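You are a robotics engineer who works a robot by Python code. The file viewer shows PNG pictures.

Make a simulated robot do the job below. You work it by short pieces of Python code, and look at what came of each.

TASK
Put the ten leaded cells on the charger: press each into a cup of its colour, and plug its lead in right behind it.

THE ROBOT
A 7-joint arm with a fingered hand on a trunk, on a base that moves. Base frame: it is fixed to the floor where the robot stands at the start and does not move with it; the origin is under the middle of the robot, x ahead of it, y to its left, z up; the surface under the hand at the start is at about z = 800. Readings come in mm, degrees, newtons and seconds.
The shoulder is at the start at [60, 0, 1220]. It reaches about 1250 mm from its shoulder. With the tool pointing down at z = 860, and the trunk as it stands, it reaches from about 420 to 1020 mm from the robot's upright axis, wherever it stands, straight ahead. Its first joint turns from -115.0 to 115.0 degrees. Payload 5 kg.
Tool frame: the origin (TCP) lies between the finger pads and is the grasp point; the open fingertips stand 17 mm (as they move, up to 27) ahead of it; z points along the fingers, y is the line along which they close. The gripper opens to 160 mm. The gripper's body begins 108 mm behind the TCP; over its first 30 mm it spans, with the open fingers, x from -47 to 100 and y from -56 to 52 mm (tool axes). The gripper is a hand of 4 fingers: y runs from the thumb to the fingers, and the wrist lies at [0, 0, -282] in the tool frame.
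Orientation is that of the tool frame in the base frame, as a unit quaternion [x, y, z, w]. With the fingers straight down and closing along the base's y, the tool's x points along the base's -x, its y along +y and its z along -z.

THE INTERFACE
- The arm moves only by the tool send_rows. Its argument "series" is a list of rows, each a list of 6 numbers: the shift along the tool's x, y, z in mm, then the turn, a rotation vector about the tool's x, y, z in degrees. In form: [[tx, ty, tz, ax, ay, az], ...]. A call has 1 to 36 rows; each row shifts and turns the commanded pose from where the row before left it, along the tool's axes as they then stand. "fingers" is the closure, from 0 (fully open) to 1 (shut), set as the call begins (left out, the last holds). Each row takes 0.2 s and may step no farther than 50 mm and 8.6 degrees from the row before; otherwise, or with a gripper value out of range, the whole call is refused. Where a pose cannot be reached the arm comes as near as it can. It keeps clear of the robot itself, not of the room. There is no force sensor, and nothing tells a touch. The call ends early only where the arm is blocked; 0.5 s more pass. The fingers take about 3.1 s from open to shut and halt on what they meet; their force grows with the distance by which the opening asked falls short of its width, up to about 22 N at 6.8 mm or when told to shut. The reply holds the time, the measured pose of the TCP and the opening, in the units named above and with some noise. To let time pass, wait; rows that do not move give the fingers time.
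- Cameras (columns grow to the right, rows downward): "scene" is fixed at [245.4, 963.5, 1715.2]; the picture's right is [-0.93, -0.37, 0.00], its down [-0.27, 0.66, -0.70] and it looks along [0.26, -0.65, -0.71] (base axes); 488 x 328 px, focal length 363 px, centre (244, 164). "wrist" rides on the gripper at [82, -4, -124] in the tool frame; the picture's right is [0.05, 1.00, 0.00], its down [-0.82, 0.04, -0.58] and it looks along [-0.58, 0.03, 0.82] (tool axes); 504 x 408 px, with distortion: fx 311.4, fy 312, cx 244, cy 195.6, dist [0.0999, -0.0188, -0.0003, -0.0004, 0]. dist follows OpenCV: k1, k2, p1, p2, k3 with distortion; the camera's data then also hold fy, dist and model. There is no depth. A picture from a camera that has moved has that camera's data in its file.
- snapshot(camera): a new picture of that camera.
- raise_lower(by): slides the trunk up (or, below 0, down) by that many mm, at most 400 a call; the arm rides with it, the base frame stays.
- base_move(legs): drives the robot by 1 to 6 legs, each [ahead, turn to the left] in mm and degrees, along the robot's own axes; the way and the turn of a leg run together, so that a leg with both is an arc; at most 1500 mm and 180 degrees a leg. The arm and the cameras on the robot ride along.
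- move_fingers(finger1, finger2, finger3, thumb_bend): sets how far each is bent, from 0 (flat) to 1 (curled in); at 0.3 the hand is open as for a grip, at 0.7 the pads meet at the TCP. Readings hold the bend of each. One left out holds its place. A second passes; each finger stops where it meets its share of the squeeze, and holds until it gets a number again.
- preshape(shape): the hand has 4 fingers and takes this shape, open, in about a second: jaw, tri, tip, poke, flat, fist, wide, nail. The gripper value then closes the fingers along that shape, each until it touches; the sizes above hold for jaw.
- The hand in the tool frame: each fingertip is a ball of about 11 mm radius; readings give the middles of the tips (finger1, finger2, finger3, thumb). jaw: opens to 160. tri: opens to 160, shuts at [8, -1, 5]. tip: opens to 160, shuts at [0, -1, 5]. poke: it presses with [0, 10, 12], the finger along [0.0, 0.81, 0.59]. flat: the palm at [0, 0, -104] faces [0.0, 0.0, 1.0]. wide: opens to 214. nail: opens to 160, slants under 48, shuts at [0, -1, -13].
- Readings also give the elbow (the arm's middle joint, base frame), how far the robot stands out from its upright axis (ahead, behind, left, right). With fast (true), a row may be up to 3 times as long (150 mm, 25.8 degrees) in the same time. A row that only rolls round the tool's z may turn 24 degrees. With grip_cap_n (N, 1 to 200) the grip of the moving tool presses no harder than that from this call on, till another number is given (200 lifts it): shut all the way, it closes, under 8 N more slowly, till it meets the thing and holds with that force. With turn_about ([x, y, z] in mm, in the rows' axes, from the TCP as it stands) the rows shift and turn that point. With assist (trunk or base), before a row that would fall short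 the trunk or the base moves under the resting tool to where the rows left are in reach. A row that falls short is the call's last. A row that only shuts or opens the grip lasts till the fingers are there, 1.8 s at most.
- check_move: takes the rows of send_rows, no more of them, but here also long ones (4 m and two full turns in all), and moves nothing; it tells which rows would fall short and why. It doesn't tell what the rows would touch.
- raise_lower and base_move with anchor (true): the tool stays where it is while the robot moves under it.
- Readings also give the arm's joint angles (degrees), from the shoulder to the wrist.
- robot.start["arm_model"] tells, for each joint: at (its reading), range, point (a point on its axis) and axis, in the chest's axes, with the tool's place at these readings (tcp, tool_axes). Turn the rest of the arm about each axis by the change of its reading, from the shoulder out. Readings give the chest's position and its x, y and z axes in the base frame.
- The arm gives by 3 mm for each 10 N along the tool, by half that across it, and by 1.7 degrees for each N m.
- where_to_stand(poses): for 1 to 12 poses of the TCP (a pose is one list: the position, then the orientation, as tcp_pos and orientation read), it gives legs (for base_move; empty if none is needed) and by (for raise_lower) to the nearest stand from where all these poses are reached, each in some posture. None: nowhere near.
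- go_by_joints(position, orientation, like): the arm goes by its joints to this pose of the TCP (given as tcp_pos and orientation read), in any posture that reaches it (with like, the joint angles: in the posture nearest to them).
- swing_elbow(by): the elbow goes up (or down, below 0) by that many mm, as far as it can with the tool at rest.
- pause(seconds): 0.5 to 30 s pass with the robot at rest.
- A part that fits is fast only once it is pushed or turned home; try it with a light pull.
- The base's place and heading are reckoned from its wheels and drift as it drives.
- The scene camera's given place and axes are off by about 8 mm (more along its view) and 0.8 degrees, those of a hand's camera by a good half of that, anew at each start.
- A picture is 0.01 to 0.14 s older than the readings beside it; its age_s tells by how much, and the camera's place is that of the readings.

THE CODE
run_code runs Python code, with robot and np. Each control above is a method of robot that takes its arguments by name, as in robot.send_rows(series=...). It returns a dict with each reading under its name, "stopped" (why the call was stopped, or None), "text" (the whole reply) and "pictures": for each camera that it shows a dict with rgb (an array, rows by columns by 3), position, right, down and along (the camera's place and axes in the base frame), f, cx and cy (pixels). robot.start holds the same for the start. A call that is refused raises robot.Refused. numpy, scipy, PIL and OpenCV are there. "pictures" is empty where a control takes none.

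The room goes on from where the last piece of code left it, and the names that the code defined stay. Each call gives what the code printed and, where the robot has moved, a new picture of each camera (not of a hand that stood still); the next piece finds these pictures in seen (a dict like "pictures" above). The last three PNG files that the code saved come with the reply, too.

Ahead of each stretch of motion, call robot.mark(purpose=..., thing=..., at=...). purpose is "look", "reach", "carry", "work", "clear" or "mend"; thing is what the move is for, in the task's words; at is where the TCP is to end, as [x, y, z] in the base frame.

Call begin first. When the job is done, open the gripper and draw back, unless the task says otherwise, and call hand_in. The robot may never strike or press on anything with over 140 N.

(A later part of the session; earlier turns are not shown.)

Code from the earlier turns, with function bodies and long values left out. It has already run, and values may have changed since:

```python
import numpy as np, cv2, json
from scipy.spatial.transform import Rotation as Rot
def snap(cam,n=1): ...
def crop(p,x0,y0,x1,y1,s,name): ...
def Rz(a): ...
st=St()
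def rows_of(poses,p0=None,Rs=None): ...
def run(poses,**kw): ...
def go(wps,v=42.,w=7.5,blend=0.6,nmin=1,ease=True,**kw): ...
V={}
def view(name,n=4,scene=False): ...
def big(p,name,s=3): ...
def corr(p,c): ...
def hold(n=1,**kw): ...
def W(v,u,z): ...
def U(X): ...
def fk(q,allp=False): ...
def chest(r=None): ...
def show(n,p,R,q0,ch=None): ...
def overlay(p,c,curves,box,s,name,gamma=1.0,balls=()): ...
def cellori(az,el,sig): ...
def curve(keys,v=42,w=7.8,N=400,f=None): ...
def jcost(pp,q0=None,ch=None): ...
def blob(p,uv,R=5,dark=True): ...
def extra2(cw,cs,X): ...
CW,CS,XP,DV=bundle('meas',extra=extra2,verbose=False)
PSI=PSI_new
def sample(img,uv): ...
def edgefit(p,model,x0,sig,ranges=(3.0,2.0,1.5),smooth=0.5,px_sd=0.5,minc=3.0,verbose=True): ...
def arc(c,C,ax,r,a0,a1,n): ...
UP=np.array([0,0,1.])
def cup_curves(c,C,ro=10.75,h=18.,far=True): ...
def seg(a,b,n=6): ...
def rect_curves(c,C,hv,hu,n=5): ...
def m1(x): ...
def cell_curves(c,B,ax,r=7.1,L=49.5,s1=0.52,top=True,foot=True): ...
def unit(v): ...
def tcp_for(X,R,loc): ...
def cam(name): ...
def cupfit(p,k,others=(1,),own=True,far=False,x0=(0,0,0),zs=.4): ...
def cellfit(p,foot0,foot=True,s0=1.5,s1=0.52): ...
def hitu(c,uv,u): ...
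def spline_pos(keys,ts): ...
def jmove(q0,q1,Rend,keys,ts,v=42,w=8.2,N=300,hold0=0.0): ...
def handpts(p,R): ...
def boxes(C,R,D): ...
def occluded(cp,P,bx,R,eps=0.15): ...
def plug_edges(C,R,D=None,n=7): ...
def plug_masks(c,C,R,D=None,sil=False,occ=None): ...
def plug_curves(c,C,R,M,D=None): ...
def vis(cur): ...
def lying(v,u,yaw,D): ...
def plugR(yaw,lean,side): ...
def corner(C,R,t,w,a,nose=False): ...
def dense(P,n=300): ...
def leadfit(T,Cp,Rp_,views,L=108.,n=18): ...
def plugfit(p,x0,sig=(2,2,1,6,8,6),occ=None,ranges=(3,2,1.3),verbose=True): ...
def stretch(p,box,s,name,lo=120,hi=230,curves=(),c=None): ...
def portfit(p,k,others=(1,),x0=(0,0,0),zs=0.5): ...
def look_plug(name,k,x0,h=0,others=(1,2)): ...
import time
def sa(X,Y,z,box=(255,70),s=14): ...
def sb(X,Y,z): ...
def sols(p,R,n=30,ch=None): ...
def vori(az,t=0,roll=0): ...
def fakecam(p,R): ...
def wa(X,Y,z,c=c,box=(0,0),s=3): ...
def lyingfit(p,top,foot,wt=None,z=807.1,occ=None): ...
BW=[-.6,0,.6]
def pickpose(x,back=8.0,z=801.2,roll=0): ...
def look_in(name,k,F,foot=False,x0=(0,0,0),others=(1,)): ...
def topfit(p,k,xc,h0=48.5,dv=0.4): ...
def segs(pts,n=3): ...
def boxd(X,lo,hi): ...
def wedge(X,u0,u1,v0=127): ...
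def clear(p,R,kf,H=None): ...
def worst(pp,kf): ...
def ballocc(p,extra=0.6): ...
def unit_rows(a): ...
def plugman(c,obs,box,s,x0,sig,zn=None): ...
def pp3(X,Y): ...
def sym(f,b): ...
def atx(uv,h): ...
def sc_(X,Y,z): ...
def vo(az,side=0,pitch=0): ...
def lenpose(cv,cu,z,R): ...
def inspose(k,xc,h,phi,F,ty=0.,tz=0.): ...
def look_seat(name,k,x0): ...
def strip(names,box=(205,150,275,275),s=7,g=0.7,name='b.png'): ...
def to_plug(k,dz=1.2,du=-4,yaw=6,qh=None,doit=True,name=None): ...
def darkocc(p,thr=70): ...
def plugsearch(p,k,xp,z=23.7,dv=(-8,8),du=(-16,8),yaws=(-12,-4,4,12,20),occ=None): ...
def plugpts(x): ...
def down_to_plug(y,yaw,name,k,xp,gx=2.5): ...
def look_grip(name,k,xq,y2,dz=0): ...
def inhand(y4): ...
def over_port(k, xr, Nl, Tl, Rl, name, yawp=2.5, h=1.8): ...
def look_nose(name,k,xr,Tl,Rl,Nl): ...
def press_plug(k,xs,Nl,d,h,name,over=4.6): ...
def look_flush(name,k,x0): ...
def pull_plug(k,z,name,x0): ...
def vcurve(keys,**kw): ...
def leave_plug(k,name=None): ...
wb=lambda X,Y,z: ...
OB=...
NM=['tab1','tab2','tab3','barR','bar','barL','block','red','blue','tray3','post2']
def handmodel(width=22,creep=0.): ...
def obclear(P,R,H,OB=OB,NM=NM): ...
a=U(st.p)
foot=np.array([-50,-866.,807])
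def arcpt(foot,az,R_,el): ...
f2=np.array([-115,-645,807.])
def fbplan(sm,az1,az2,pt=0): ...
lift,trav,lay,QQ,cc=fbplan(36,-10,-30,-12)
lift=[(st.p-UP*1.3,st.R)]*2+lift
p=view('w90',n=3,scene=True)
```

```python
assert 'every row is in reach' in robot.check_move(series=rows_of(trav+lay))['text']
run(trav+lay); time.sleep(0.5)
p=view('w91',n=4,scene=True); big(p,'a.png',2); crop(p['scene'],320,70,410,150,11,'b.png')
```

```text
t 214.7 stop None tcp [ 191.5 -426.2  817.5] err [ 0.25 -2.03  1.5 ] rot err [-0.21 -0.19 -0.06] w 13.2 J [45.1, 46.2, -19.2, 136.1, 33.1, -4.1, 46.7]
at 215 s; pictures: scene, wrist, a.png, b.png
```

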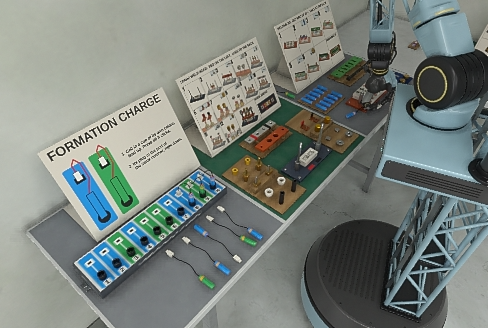

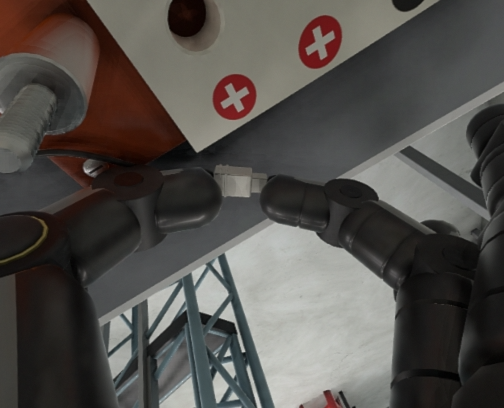

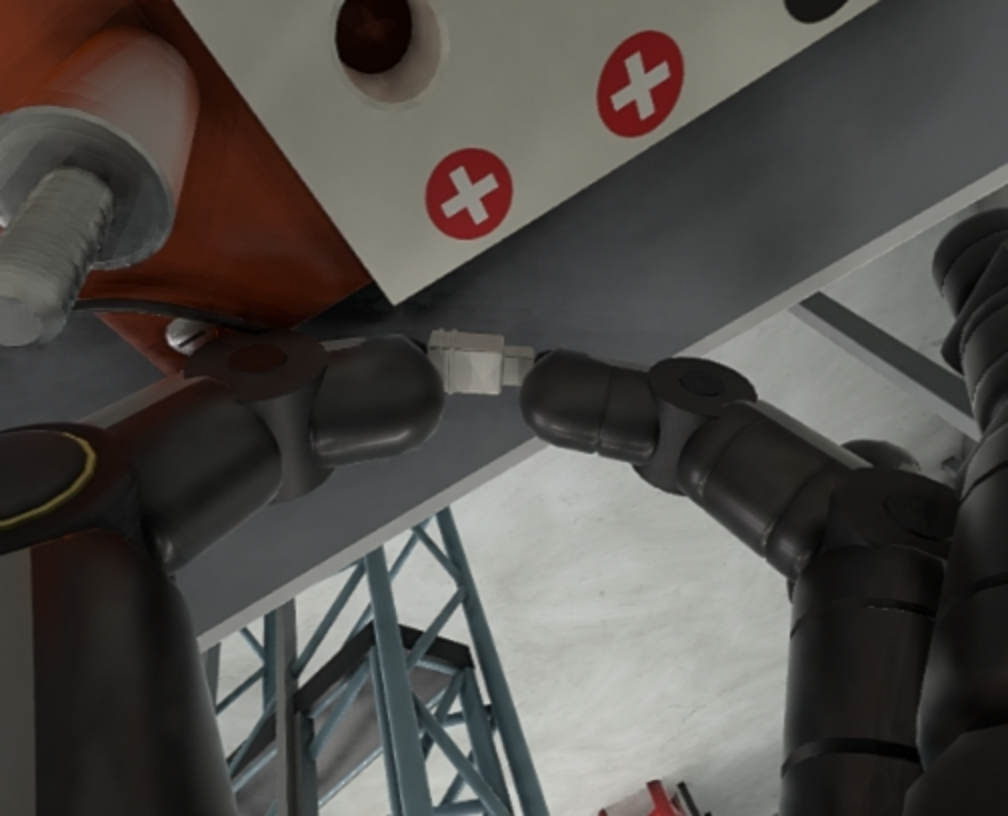

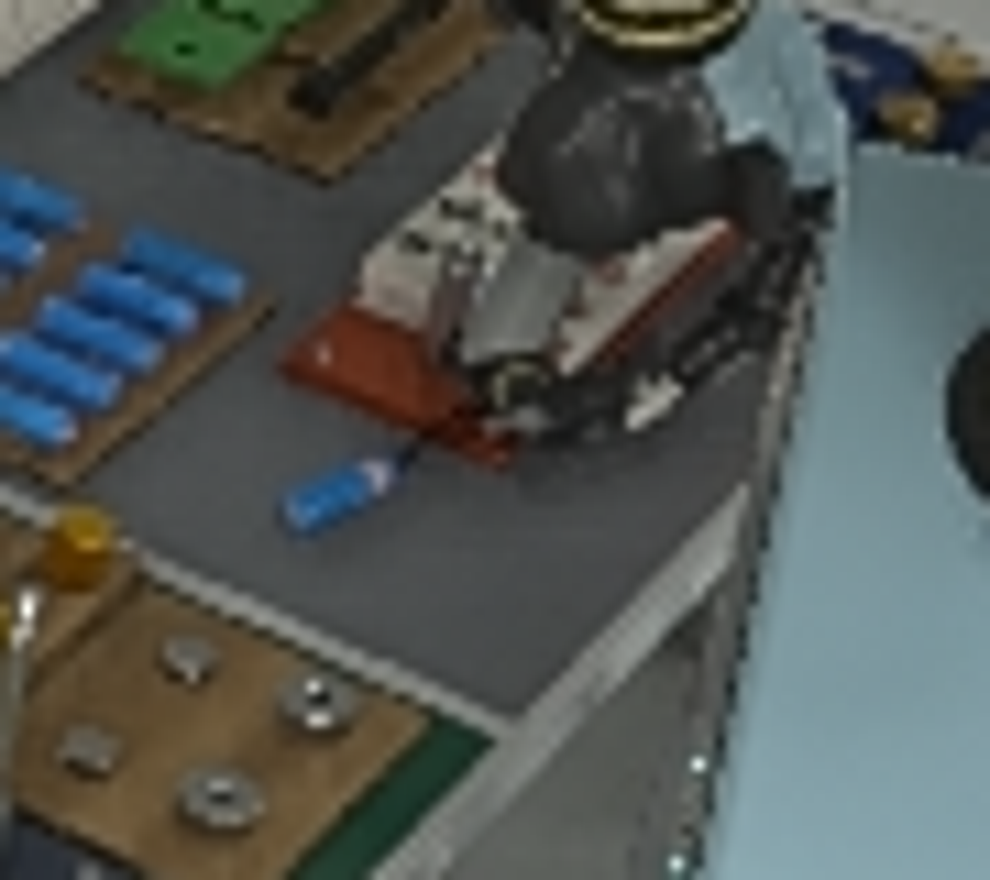

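```python
cs=corr(V['w91']['scene'],CS); off=np.array([3.,8.,0])
ft=sa(290,520,807,(320,70),11)+off; tp_=sa(392,466,807,(320,70),11)+off; azc=np.degrees(np.arctan2(*(tp_-ft)[1::-1])); print(ft,tp_,azc)
Pg,Rg=pickpose([tp_[0],tp_[1],azc],back=7)
a=U(st.p); g=U(Pg)
keys=[[*a,-30,16,0],[a[0]-2,a[1]+2,850,-33,13,0],[-178,-745,885,-70,5,0],[g[0]-3,g[1]-4,858,azc+4,0,0],[g[0],g[1],828,azc,0,0]]
pp=vcurve(keys,v=25,w=8); cst,E,Q=jcost(pp); print(len(pp),E,np.round(Q[::3]).astype(int).tolist())
OB.append(([-129,-780,800],[-113,-764,886])); NM.append('post1')
print([min(obclear(a_,b_,handmodel(22,0)).items(),key=lambda t:t[1]) for a_,b_ in pp[::2]])
assert 'every row is in reach' in robot.check_move(series=rows_of(pp))['text']
robot.mark(purpose='clear',thing='plug of the blue cell',at=[float(x) for x in W(*keys[1][:3])])
run([(st.p-UP*2,st.R)]*3,fingers=0.86); assert st.last['width']>18
robot.mark(purpose='reach',thing='blue cell on the free mat',at=[float(x) for x in Pg])
run(pp); time.sleep(0.5)
p=view('w92',n=6); c=cam(p); big(p,'a.png',2)
```

```text
[-126. -646.  807.] [-139. -702.  807.] -103.06931789628217
13 0.0006333504275986191 [[45, 46, -19, 136, 33, -4, 47], [45, 39, -23, 137, 36, 6, 50], [38, 38, -29, 137, 45, 15, 64], [37, 37, -27, 138, 57, 17, 76], [44, 41, -15, 138, 78, 10, 77]]
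[('red', 15.8), ('post1', 27.7), ('post1', 22.6), ('post1', 25.1), ('post1', 33.2), ('post1', 46.8), ('red', 38.7)]
t 215.8 stop None tcp [ 190.7 -428.   816.7] err [-0.55 -3.83  2.7 ] rot err [-0.01 -0.03 -0.04] w 22.4 J [45.8, 46.3, -18.7, 136.0, 32.9, -4.3, 46.6]
t 219.1 stop None tcp [ 281.  -351.3  829.1] err [ 0.79 -2.31  1.1 ] rot err [-0.1  -0.06  0.02] w 22.6 J [46.5, 41.6, -12.0, 137.7, 79.2, 8.0, 76.7]
at 219 s; pictures: scene, wrist, a.png
```

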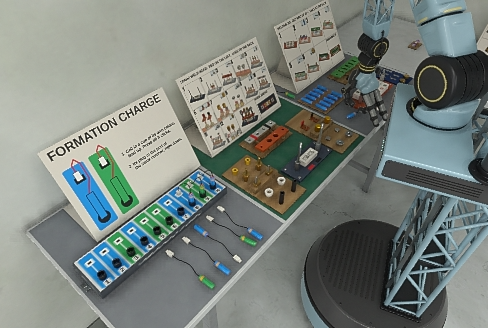

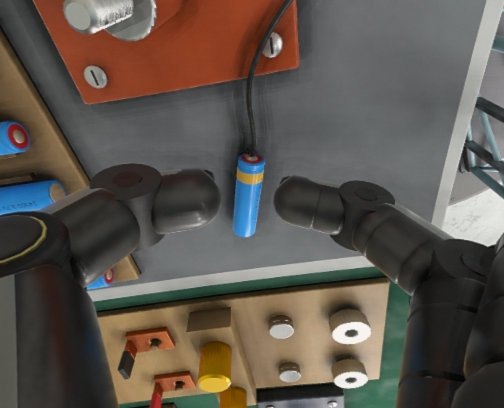

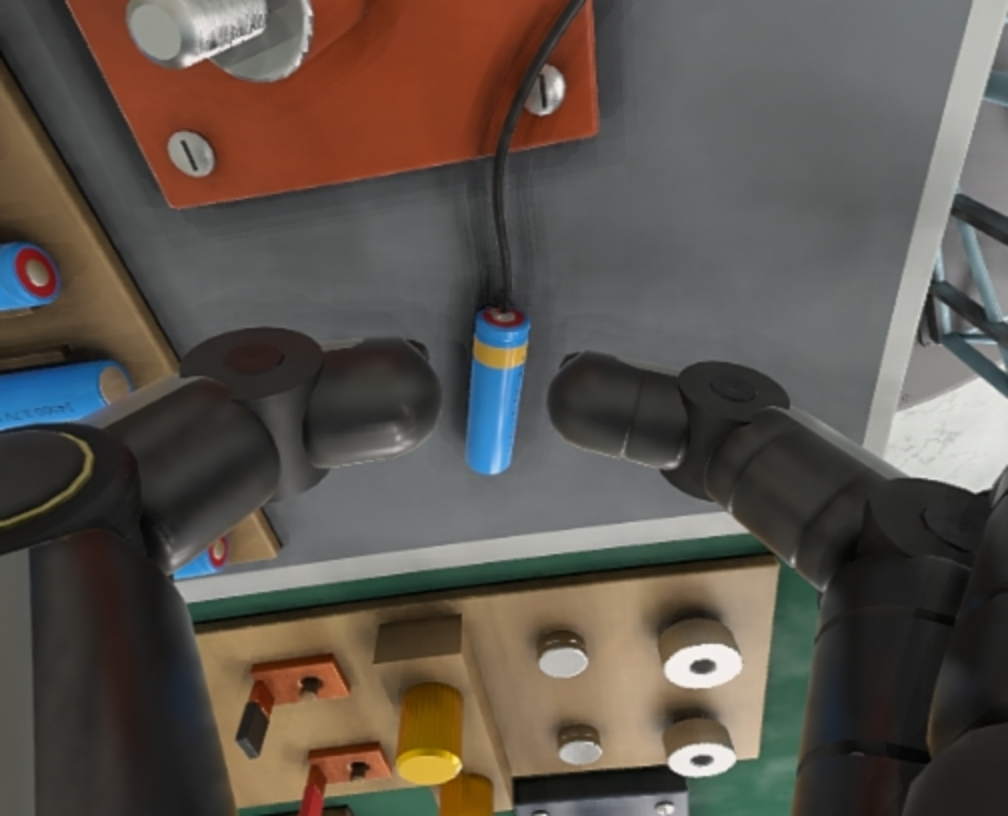

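```python
S=snap('scene',12); crop(S,335,85,410,140,14,'a.png')
xB,cu=lyingfit(p,(-141,-699),(-129,-651),BW)
overlay(p,c,cu,(180,0,330,250),4,'b.png',0.7)
```

```text
fit [-142.39 -697.55 -103.66] sd [0.21 0.15 0.39] rms 0.48 n 38 / 52
at 219 s; pictures: a.png, b.png
```

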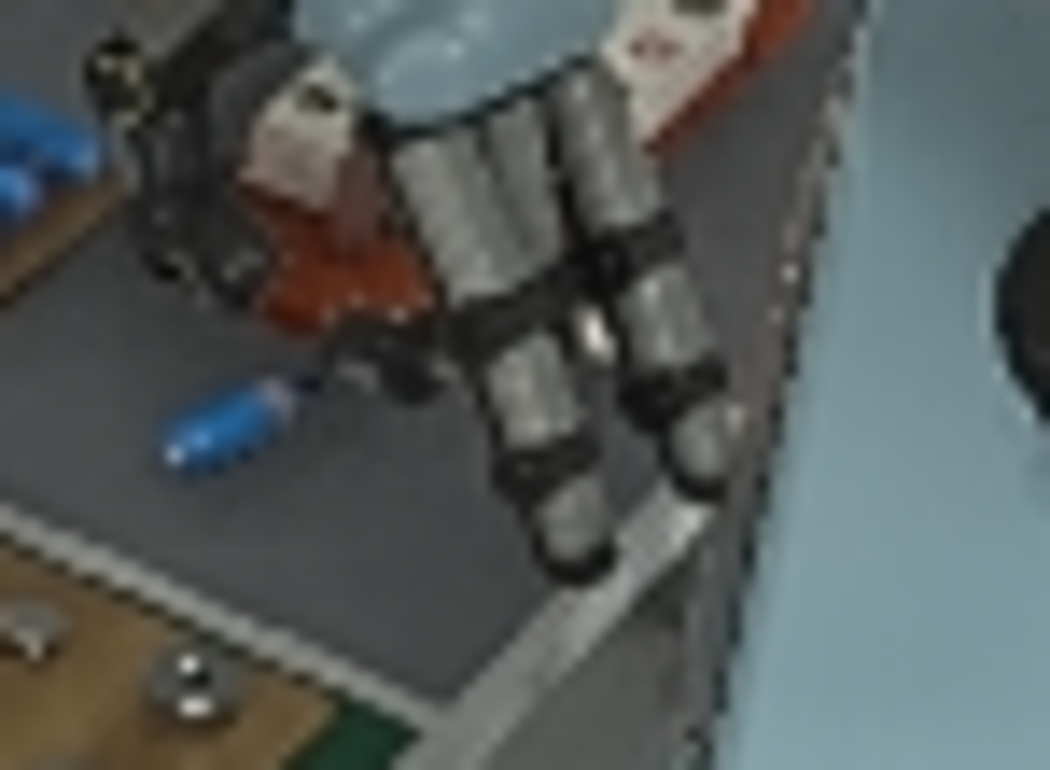

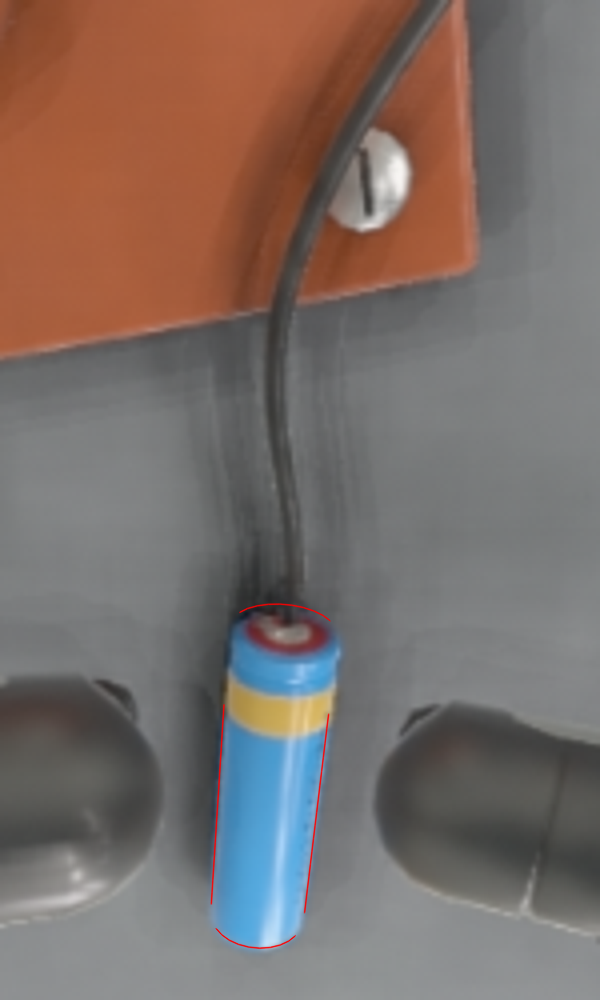

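```python
def pick(x,name,cup,col,back=7.2,R=None,z=801.0):
    Pg,Rg=pickpose(x,back=back,z=z); Rg=Rg if R is None else R
    go([(Pg+UP*9,Rg,12),(Pg,Rg,5)],ease=False,blend=0.3)
    r=hold(1,fingers=1.0,grip_cap_n=5); assert r['width']>4
    robot.mark(purpose='carry',thing='%s cell to cup %d'%(col,cup),at=[float(v) for v in W(0,46*(10-cup),878)])
    go([(Pg+UP*24,Rg)],v=8,ease=False); time.sleep(0.4)
    p=view(name,n=6); y,ce=cellfit(p,[-43.3,-2.3,-3.6],foot=True); overlay(p,cam(p),ce,(100,20,400,300),4,'a.png',0.7); print(st.last['fingertips']); return y
y=pick(xB,'w93',7,'blue',back=7.3)
```

```text
t 220.7 stop None tcp [ 279.9 -345.6  802.1] err [ 1.3  -2.13  1.1 ] rot err [-0.16  0.04  0.1 ] w 22.6 J [46.1, 45.2, -12.0, 137.3, 101.8, 8.6, 55.3]
t 222.2 stop None tcp [ 280.  -345.5  802.4] err [ 1.4  -2.03  1.4 ] rot err [-0.16  0.04  0.1 ] w 5.7 J [46.2, 45.2, -12.0, 137.3, 101.7, 8.5, 55.3]
t 223.3 stop None tcp [ 279.6 -344.6  827.6] err [ 1.   -1.13  2.6 ] rot err [0.  0.  0.2] w 5.3 J [46.7, 41.7, -11.6, 138.4, 86.7, 7.8, 69.7]
fit [-44.    -2.29  -3.43   0.     0.01] sd [0.42 0.07 0.36 0.   0.01] rms 0.21 n 65 / 68
[[30.5, 105.5, 0.3], [0.2, 12.1, -12.5], [-29.3, 101.3, 2.6], [0.1, -17.6, -14.0]]
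at 224 s; pictures: scene, wrist, a.png
```

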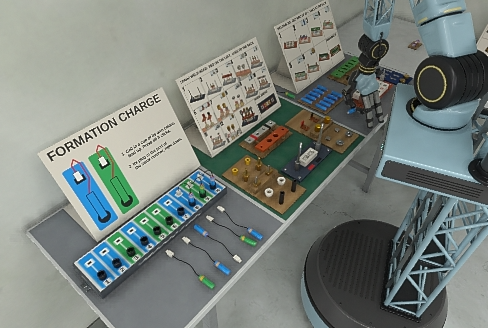

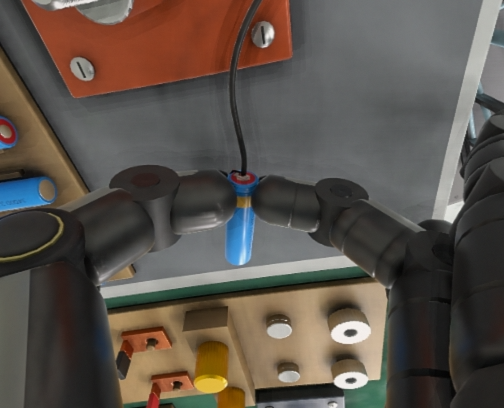

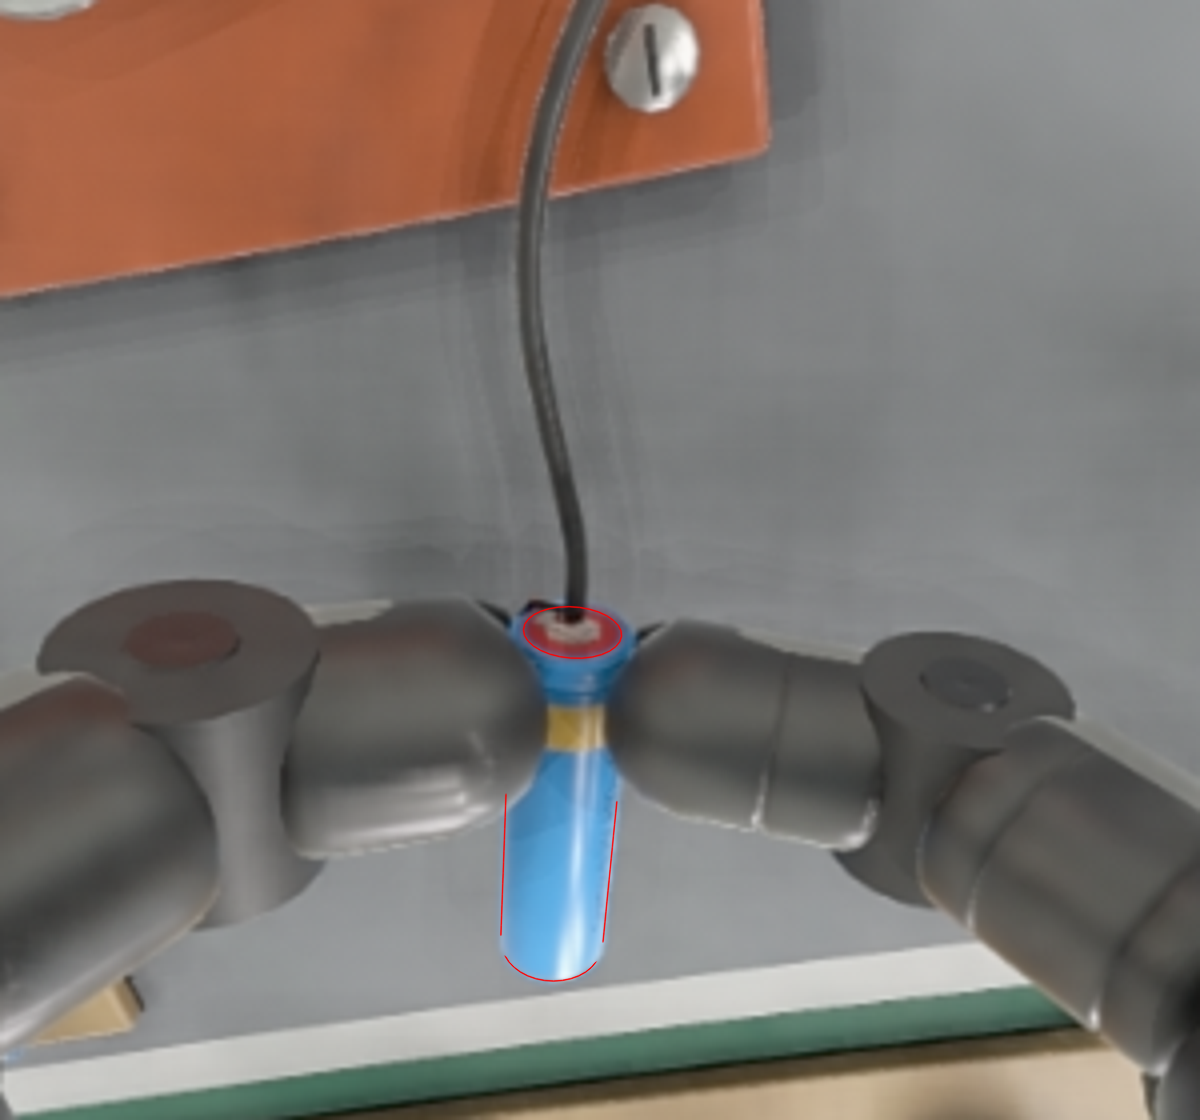

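```python
FT=np.array([-43.8,-2.3,-3.5]); TY=0.0
a=U(st.p); az0=xB[2]
def tryc(keys,kf,v=45,w=8.0,every=3):
    pp=curve(keys,v=v,w=w); cst,E,Q=jcost(pp); print(len(pp),round(cst),round(E,2),'maxstep',np.abs(np.diff(Q,axis=0)).max().round(1),np.round(Q[::every]).astype(int).tolist(),np.round(Q[-1]).astype(int).tolist()); print(worst(pp[2:],kf)); return pp
for s1,e1,s2,e2 in ((-7,3,-23,14),(-3,10,-20,25),(0,0,-25,5)):
    keys=[[*a,az0,0,0],[a[0]-8,a[1]-8,905,az0+1,e1,s1],[-110,-630,1015,az0+18,e2,s2],[-30,-290,1050,-35,48,-27],[-4,112,995,8,85,-27],[0,136,935,10,90,-27]]
    pp=tryc(keys,2)
```

```text
25 4807 2.49 maxstep 18.2 [[47, 42, -12, 138, 87, 8, 70], [10, 40, -49, 136, 43, 31, 115], [-23, 45, -68, 132, 23, 45, 134], [-53, 52, -74, 134, 20, 44, 143], [-75, 63, -77, 132, 21, 44, 149], [-91, 75, -78, 126, 23, 44, 154], [-101, 87, -80, 118, 25, 43, 158], [-105, 101, -83, 108, 29, 43, 163], [-105, 122, -92, 93, 36, 48, 172]] [-104, 127, -95, 91, 40, 51, 172]
{'sign': (171, 22), 'b2': (213, 8), 'b3': (237, 3), 'leads': (14, 22), 'cups': (55, 22), 'deck': (62, 22), 'table': (85, 22), 'posts': (119, 14)}
25 5113 1.5 maxstep 20.8 [[47, 42, -12, 138, 87, 8, 70], [4, 40, -51, 141, 52, 20, 112], [-34, 54, -75, 136, 31, 41, 133], [-59, 62, -79, 136, 29, 43, 139], [-78, 70, -81, 132, 29, 46, 143], [-92, 79, -81, 126, 30, 46, 147], [-101, 91, -83, 118, 32, 46, 152], [-105, 104, -86, 108, 35, 45, 158], [-104, 124, -93, 93, 39, 49, 172]] [-104, 127, -95, 91, 42, 51, 172]
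{'sign': (171, 22), 'b2': (213, 8), 'b3': (241, 3), 'leads': (14, 22), 'cups': (55, 22), 'deck': (62, 22), 'table': (85, 22), 'posts': (120, 14)}
27 4371 3.2 maxstep 13.7 [[47, 42, -12, 138, 87, 8, 70], [24, 33, -38, 140, 52, 24, 102], [-5, 39, -58, 130, 24, 48, 128], [-33, 41, -66, 131, 16, 47, 139], [-61, 50, -72, 132, 14, 44, 149], [-82, 64, -75, 129, 16, 43, 157], [-95, 78, -77, 123, 19, 43, 161], [-103, 91, -79, 114, 22, 42, 164], [-105, 106, -84, 103, 27, 42, 169], [-104, 126, -94, 91, 40, 51, 172]] [-104, 126, -94, 91, 40, 51, 172]
{'sign': (171, 24), 'b2': (212, 9), 'b3': (234, 4), 'leads': (14, 24), 'cups': (55, 24), 'deck': (62, 24), 'table': (85, 24), 'posts': (118, 15)}
at 224 s; pictures: none, as the robot has not moved
```

```python
def aes(R):
    M=Rz(-PSI)@R@np.diag([1.,-1,-1]); e=Rot.from_matrix(M).as_euler('ZYX',degrees=True); return np.array([e[0],-e[1],e[2]])
q0=np.array(st.last['joint angles'])
Rend=cellori(10,90,-27); Pend=W(0,136,935)
q1=show('ins7',Pend,Rend,[-40,70,20,95,78,-104,75])
for t in np.linspace(0,1,9):
    q=q0+(q1-q0)*t; a_,b_=fk(q); cp,cR=chest(); print(np.round(q),np.round(U(cp+cR@a_)),np.round(aes(cR@b_)))
```

```text
ins7 [-58.  69.  -3.  91.  93. -88.  71.] 0.0 0.0 elbow [ 316.  410. 1355.]
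[ 47.  42. -12. 138.  87.   8.  70.] [-141. -689.  826.] [-104.   -0.    0.]
[ 34.  45. -11. 133.  88.  -4.  70.] [ -60. -679.  812.] [-90.  12.  -2.]
[ 20.  49. -10. 127.  88. -16.  70.] [  29. -637.  809.] [-77.  24.  -4.]
[  7.  52.  -9. 121.  89. -28.  70.] [ 114. -557.  815.] [-63.  35.  -5.]
[ -6.  56.  -7. 115.  90. -40.  70.] [ 177. -442.  831.] [-51.  47.  -7.]
[-19.  59.  -6. 109.  91. -52.  70.] [ 205. -300.  852.] [-38.  58.  -9.]
[-32.  62.  -5. 103.  92. -64.  70.] [ 186. -145.  878.] [-26.  69. -10.]
[-45.  66.  -4.  97.  92. -76.  70.] [117.   6. 907.] [-14.  80. -12.]
[-58.  69.  -3.  91.  93. -88.  71.] [  0. 136. 935.] [-87.  90.  70.]
at 224 s; pictures: none, as the robot has not moved
```

```python
for k1,k2,k3 in (((14,2),(32,-8),(58,-22)),((18,4),(36,-4),(62,-20)),((12,8),(30,0),(58,-18)),((18,-3),(38,-14),(62,-27))):
    keys=[[*a,az0,0,0],[a[0]-4,a[1]-6,880,az0+8,*k1],[-100,-650,1000,az0+30,*k2],[-20,-310,1050,-30,*k3],[-4,112,995,8,87,-27],[0,136,935,10,90,-27]]
    pp=tryc(keys,2)
```

```text
26 3528 6.22 maxstep 17.2 [[47, 42, -12, 138, 87, 8, 70], [13, 40, -40, 146, 124, 12, 34], [-15, 29, -49, 147, 122, -12, 33], [-42, 32, -52, 147, 118, -24, 44], [-56, 34, -44, 142, 122, -37, 47], [-66, 39, -38, 134, 123, -47, 52], [-73, 47, -33, 125, 121, -55, 56], [-77, 55, -31, 113, 118, -61, 59], [-78, 67, -30, 98, 113, -66, 63]] [-77, 75, -29, 91, 112, -68, 66]
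{'sign': (171, 23), 'b2': (217, 11), 'b3': (235, 0), 'leads': (14, 23), 'cups': (55, 23), 'deck': (62, 23), 'table': (83, 0), 'posts': (105, 15)}
27 4053 51.88 maxstep 19.8 [[47, 42, -12, 138, 87, 8, 70], [10, 45, -42, 147, 131, 18, 32], [-22, 39, -61, 147, 133, 4, 25], [-53, 47, -69, 147, 134, -4, 30], [-69, 48, -63, 145, 136, -19, 37], [-79, 51, -57, 138, 136, -32, 42], [-86, 56, -51, 128, 134, -41, 47], [-88, 61, -47, 117, 131, -48, 51], [-88, 69, -44, 103, 127, -54, 54], [-85, 80, -41, 91, 125, -59, 60]] [-85, 80, -41, 91, 125, -59, 60]
{'sign': (171, 24), 'b2': (218, 12), 'b3': (230, 0), 'leads': (14, 24), 'cups': (55, 24), 'deck': (62, 24), 'table': (61, 0), 'posts': (101, 15)}
26 4540 63.75 maxstep 22.0 [[47, 42, -12, 138, 87, 8, 70], [15, 41, -41, 147, 131, 22, 24], [-21, 32, -62, 147, 134, 4, 16], [-55, 42, -71, 147, 137, -3, 23], [-72, 46, -65, 145, 139, -18, 31], [-83, 51, -58, 137, 138, -30, 38], [-88, 57, -53, 126, 136, -39, 44], [-90, 64, -49, 113, 133, -47, 49], [-89, 75, -46, 98, 128, -54, 55]] [-87, 82, -44, 91, 127, -57, 59]
{'sign': (171, 23), 'b2': (220, 12), 'b3': (243, 0), 'leads': (14, 23), 'cups': (55, 23), 'deck': (62, 23), 'table': (69, 0), 'posts': (104, 15)}
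27 2522 0.0 maxstep 15.3 [[47, 42, -12, 138, 87, 8, 70], [17, 41, -33, 143, 114, 4, 48], [-2, 29, -34, 144, 115, -22, 45], [-22, 29, -30, 144, 112, -39, 53], [-34, 31, -23, 140, 118, -52, 56], [-45, 35, -17, 133, 118, -61, 59], [-54, 41, -14, 126, 114, -68, 63], [-60, 49, -12, 115, 109, -74, 65], [-65, 58, -13, 103, 103, -78, 66], [-66, 70, -14, 91, 100, -80, 70]] [-66, 70, -14, 91, 100, -80, 70]
{'sign': (171, 24), 'b2': (211, 10), 'b3': (222, 0), 'leads': (14, 24), 'cups': (55, 24), 'deck': (62, 24), 'table': (77, 0), 'posts': (103, 15)}
at 224 s; pictures: none, as the robot has not moved
```

```python
import inspect
names=[n for n,v in globals().items() if inspect.isfunction(v)]
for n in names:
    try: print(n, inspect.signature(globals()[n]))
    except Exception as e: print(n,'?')
print(U(st.p), FT, TY, len(pp))
print(type(pp), type(pp[0]))
```

```text
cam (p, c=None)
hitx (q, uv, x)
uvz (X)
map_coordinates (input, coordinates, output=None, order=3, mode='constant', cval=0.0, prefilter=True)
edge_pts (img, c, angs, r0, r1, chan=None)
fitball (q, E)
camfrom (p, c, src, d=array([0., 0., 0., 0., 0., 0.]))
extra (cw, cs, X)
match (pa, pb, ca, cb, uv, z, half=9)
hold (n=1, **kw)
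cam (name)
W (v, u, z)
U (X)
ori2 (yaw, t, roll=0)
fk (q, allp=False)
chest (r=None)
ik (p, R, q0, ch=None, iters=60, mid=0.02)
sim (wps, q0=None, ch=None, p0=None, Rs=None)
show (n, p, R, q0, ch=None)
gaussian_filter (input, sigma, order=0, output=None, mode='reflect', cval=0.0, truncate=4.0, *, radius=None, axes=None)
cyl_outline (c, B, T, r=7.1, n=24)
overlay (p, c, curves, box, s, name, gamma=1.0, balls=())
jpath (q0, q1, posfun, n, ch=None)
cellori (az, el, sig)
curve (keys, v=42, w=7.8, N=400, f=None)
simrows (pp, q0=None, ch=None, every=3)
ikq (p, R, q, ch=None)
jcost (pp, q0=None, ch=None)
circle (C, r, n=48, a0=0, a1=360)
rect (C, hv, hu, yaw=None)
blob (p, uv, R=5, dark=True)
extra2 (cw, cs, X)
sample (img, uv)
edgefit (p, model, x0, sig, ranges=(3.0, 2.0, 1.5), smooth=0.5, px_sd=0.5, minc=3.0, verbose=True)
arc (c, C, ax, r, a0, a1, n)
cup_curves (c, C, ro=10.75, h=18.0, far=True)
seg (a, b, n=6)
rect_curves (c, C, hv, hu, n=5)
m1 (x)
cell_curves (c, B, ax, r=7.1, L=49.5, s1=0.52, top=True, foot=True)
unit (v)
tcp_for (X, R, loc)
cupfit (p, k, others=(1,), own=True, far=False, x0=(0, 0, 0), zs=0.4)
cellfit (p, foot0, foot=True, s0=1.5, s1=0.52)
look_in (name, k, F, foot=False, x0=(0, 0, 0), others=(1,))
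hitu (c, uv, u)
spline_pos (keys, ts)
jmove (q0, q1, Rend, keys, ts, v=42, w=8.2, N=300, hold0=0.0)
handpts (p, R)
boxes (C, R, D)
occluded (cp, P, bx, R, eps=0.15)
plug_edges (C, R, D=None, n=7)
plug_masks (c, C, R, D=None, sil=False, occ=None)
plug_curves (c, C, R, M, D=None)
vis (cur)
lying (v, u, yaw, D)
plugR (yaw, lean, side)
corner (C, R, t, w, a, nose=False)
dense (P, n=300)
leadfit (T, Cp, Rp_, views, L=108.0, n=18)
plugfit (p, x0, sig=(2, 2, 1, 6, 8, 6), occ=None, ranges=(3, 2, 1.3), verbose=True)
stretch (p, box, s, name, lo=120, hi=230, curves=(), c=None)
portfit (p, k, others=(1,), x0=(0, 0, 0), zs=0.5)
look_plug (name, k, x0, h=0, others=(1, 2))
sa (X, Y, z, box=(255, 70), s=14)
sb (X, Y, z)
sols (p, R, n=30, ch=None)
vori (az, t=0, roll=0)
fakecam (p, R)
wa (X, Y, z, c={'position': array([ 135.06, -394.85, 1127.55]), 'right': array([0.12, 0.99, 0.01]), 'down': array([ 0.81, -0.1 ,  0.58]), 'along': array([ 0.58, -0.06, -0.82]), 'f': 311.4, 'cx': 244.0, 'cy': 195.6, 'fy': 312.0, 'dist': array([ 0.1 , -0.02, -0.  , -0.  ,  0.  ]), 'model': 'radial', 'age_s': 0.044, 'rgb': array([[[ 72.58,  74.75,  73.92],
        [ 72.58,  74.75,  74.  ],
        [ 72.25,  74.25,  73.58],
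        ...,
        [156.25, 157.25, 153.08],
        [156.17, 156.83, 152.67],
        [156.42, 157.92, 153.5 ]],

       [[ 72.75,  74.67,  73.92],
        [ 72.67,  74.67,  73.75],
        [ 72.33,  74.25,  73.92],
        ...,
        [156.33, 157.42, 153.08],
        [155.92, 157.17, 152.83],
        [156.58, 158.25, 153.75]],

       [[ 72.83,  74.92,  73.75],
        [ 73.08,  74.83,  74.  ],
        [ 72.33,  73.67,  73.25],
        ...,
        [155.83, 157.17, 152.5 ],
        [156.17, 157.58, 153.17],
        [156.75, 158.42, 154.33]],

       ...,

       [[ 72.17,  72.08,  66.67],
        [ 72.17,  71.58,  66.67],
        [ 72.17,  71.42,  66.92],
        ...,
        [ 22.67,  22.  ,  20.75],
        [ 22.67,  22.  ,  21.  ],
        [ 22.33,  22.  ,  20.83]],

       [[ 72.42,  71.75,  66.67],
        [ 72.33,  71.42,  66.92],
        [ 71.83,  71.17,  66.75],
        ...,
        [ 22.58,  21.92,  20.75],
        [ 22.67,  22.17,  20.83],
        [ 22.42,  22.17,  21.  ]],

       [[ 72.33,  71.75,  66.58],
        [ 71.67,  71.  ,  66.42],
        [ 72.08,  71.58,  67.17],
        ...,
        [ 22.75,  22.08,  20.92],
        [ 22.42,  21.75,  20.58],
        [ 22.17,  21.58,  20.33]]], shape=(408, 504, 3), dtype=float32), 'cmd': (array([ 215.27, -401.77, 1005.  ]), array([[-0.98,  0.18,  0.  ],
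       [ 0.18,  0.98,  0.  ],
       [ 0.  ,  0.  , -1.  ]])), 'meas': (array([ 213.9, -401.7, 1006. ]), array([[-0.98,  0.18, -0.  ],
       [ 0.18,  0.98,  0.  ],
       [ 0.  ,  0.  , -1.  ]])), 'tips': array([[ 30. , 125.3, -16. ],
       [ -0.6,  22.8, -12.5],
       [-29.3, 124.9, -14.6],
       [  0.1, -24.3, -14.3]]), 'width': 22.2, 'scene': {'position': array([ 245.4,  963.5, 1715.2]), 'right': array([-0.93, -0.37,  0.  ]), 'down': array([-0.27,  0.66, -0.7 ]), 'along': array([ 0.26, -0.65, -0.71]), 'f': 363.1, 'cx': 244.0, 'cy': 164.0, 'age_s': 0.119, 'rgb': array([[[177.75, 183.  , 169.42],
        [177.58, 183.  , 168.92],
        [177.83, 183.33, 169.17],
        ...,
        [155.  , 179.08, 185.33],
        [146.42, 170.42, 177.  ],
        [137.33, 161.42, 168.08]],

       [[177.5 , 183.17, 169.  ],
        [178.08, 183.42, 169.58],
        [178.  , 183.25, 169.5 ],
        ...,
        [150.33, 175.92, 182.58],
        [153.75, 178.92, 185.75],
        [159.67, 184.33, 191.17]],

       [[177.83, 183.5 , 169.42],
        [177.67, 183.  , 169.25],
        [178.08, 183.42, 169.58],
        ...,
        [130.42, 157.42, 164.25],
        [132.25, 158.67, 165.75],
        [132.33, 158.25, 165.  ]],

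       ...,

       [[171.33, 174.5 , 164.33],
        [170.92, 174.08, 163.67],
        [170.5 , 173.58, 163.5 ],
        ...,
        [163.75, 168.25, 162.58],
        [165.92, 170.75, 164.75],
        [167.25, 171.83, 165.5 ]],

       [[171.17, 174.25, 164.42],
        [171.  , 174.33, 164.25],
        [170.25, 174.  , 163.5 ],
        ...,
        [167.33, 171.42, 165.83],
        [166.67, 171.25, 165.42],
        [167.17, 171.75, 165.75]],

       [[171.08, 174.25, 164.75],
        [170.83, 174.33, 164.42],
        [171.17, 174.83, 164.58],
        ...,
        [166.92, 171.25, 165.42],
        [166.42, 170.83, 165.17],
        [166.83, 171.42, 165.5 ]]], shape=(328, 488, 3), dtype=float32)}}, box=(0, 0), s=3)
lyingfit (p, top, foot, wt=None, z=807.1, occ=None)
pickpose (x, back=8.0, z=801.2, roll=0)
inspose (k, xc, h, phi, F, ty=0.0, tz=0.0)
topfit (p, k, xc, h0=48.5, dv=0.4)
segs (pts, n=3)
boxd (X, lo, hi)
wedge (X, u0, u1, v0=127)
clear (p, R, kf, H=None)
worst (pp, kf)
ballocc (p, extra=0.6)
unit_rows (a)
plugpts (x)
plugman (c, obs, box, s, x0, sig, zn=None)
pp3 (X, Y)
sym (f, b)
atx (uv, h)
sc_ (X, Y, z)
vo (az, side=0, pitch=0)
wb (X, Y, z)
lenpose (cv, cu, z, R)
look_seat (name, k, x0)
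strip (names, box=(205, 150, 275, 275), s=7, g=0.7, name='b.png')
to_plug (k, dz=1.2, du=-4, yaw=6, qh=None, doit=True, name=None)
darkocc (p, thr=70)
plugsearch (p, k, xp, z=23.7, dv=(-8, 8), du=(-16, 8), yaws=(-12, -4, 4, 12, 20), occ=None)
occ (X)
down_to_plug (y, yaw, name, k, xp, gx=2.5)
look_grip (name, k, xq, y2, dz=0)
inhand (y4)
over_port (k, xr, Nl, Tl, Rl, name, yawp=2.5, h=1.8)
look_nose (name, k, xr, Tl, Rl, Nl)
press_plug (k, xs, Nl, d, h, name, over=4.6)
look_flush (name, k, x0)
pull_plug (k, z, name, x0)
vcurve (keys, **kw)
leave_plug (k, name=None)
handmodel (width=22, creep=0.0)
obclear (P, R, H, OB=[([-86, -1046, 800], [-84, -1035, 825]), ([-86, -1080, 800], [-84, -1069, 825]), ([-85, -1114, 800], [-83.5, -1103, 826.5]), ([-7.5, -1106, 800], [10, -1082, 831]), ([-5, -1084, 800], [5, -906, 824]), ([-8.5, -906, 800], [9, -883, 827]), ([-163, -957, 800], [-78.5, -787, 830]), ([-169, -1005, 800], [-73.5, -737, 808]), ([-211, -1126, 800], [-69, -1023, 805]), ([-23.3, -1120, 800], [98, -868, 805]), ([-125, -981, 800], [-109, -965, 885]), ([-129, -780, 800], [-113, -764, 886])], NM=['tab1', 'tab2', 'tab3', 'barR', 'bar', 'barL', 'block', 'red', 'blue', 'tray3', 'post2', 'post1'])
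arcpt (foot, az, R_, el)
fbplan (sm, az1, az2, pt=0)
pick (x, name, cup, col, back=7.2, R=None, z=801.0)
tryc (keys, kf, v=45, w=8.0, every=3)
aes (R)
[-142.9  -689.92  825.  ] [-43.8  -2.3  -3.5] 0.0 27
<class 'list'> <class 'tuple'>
at 224 s; pictures: none, as the robot has not moved
```

```python
a=U(st.p); print(a,az0)
keys=[[*a,az0,0,0],[a[0]-4,a[1]-6,880,az0+8,18,-3],[-100,-650,1000,az0+30,38,-14],[-20,-310,1050,-30,62,-27],[-4,112,995,8,87,-27],[0,136,935,10,90,-27]]
pp=tryc(keys,2)
r=robot.check_move(series=rows_of(pp)); print(r['text'])
for i,(p_,R_) in enumerate(pp): print(i,np.round(U(p_)),np.round(aes(R_)))
```

```text
[-142.9  -689.92  825.  ] -103.65725969880886
27 2522 0.0 maxstep 15.3 [[47, 42, -12, 138, 87, 8, 70], [17, 41, -33, 143, 114, 4, 48], [-2, 29, -34, 144, 115, -22, 45], [-22, 29, -30, 144, 112, -39, 53], [-34, 31, -23, 140, 118, -52, 56], [-45, 35, -17, 133, 118, -61, 59], [-54, 41, -14, 126, 114, -68, 63], [-60, 49, -12, 115, 109, -74, 65], [-65, 58, -13, 103, 103, -78, 66], [-66, 70, -14, 91, 100, -80, 70]] [-66, 70, -14, 91, 100, -80, 70]
{'sign': (171, 24), 'b2': (211, 10), 'b3': (222, 0), 'leads': (14, 24), 'cups': (55, 24), 'deck': (62, 24), 'table': (77, 0), 'posts': (103, 15)}
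every row is in reach
fingertips at the last pose, as now bent (base frame): [[611.0, 309.0, 966.0], [655.0, 393.0, 936.0], [616.0, 312.0, 906.0], [670.0, 418.0, 936.0]]
0 [-144. -692.  832.] [-103.    3.   -0.]
1 [-146. -695.  852.] [-100.   10.   -1.]
2 [-147. -696.  876.] [-96.  17.  -3.]
3 [-142. -693.  908.] [-91.  23.  -5.]
4 [-129. -682.  946.] [-86.  29.  -8.]
5 [-112. -666.  982.] [-79.  34. -12.]
6 [ -96. -644. 1004.] [-72.  39. -15.]
7 [ -81. -608. 1017.] [-65.  44. -18.]
8 [ -68. -567. 1026.] [-59.  47. -20.]
9 [ -57. -526. 1033.] [-53.  50. -22.]
10 [ -47. -484. 1039.] [-48.  52. -23.]
11 [ -38. -441. 1043.] [-44.  55. -25.]
12 [ -31. -399. 1047.] [-39.  57. -26.]
13 [ -24. -356. 1049.] [-35.  59. -27.]
14 [ -20. -312. 1050.] [-30.  62. -27.]
15 [ -18. -269. 1050.] [-26.  65. -27.]
16 [ -16. -225. 1048.] [-21.  67. -27.]
17 [ -14. -182. 1046.] [-17.  69. -27.]
18 [ -13. -138. 1043.] [-13.  72. -27.]
19 [ -12.  -95. 1040.] [-10.  74. -27.]
20 [ -11.  -52. 1035.] [ -6.  76. -27.]
21 [ -10.   -9. 1029.] [ -2.  79. -27.]
22 [  -8.   34. 1021.] [  1.  81. -27.]
23 [  -7.   76. 1010.] [  5.  84. -27.]
24 [ -4. 115. 992.] [  8.  87. -27.]
25 [ -1. 131. 952.] [ 10.  89. -27.]
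solution.py:74: UserWarning: Gimbal lock detected. Setting third angle to zero since it is not possible to uniquely determine all angles.
26 [ -0. 136. 935.] [-17.  90.   0.]
at 224 s; pictures: scene, wrist
```

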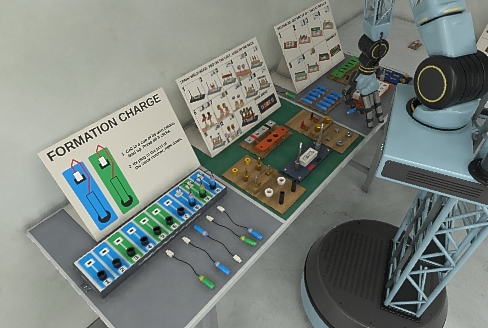

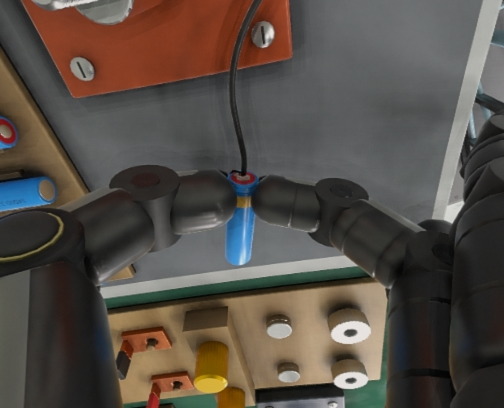

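```python
k=3
robot.mark(purpose='carry',thing='blue cell to cup 7',at=[float(v) for v in W(0,46*k,878)])
run(pp); time.sleep(0.6)
p=view('w94',n=6,scene=True); c=cam(p)
xc,cu=cupfit(p,k,others=(1,),far=True,zs=1.5,x0=(1,1.7,-1)); y,ce=cellfit(p,FT,foot=True)
overlay(p,c,cu+ce,(100,60,400,400),3,'a.png',0.7)
```

```text
t 230.1 stop None tcp [670.9 395.5 935.7] err [ 0.03 -1.76  0.7 ] rot err [-0.22  0.33  0.02] w 5.2 J [-64.1, 70.1, -11.2, 91.3, 98.7, -82.2, 70.0]
fit [ 1.51  2.5  -1.14] sd [0.18 0.05 0.27] rms 0.36 n 111 / 112
fit [-43.63  -2.51  -2.84  -0.     0.  ] sd [0.5  0.11 0.53 0.   0.01] rms 0.38 n 56 / 68
at 231 s; pictures: scene, wrist, a.png
```

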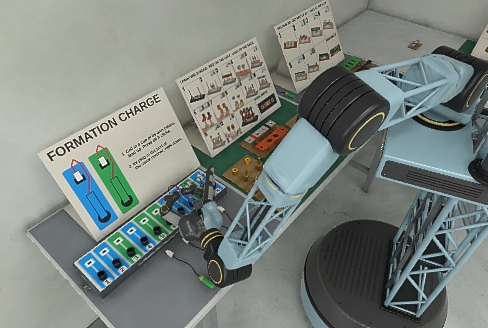

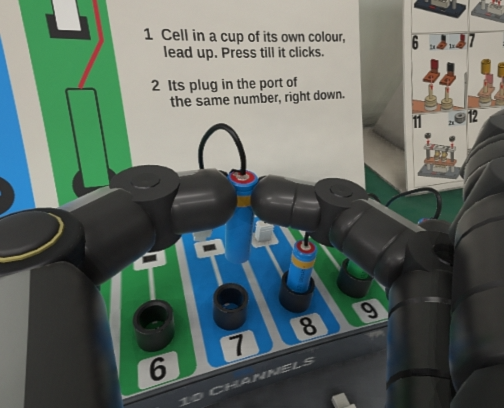

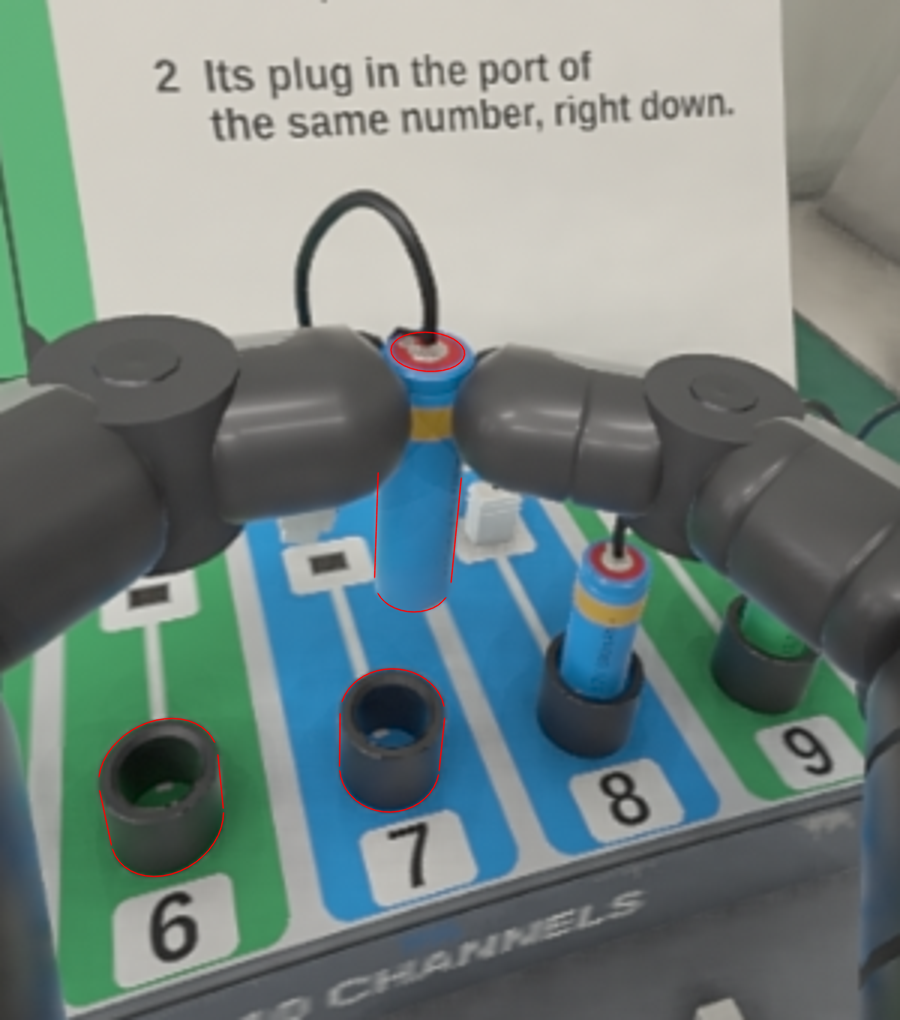

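```python
for n,q in V.items():
    if 'cmd' in q:
        a_=U(q['cmd'][0])
        if abs(a_[0])<15 and a_[1]>-20: print(n,np.round(a_,1),np.round(aes(q['cmd'][1])),q['width'])
stretch(V['w94'],(180,110,290,270),7,'b.png',30,230)
```

```text
w16 [  1.9  -4.7 925. ] [-40.  90.   0.] 6.3
w17 [  1.9  -4.4 898. ] [-40.  90.   0.] 6.3
w18 [  3.1  -3.3 883. ] [-40.  90.   0.] 6.2
w19 [  3.1  -3.3 875. ] [-40.  90.   0.] 4.5
w20 [  3.1  -3.3 872. ] [-40.  90.   0.] 4.5
w21 [  3.1  -3.3 869.6] [-40.  90.   0.] 4.5
w22 [  3.1  -3.3 874.4] [-40.  90.   0.] 4.2
w23 [  3.1  -3.3 873.4] [-40.  90.   0.] 23.9
w48 [  0.  44. 935.] [-20.  90.   0.] 5.7
w49 [  4.6  45.2 897.8] [-8. 90.  0.] 5.7
w50 [  4.2  45.1 872.4] [-8. 90.  0.] 3.4
w51 [  4.2  45.1 869.9] [-8. 90.  0.] 3.5
w52 [  4.2  45.1 867.9] [-8. 90.  0.] 2.5
w53 [  4.2  45.1 874.4] [-8. 90.  0.] 2.2
w54 [  4.2  45.1 873.2] [-8. 90.  0.] 22.6
w74 [  0.  90. 935.] [-17.  90.   0.] 4.8
w75 [  3.6  91.3 897.2] [ 75.  88. -90.] 4.8
w76 [  2.4  91.  871.9] [ 70.  88. -90.] 3.2
w77 [  2.4  91.  877.6] [ 70.  88. -90.] 3.1
w94 [ -0. 136. 935.] [-17.  90.   0.] 5.2
at 231 s; pictures: b.png
```

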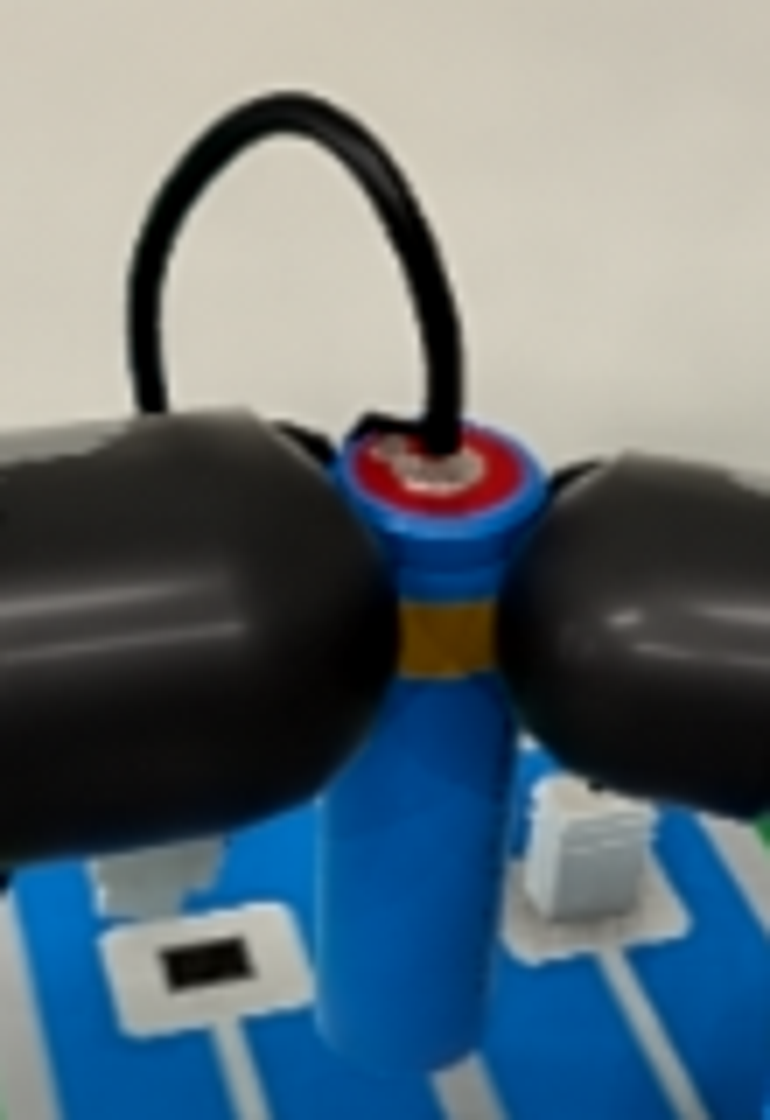

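```python
strip(['w48','w74','w94'],box=(180,110,290,270),s=4,g=0.8,name='b.png')
strip(['w49','w75','w76','w77'],box=(180,110,290,270),s=4,g=0.8,name='a.png')
```

```text
at 231 s; pictures: b.png, a.png
```

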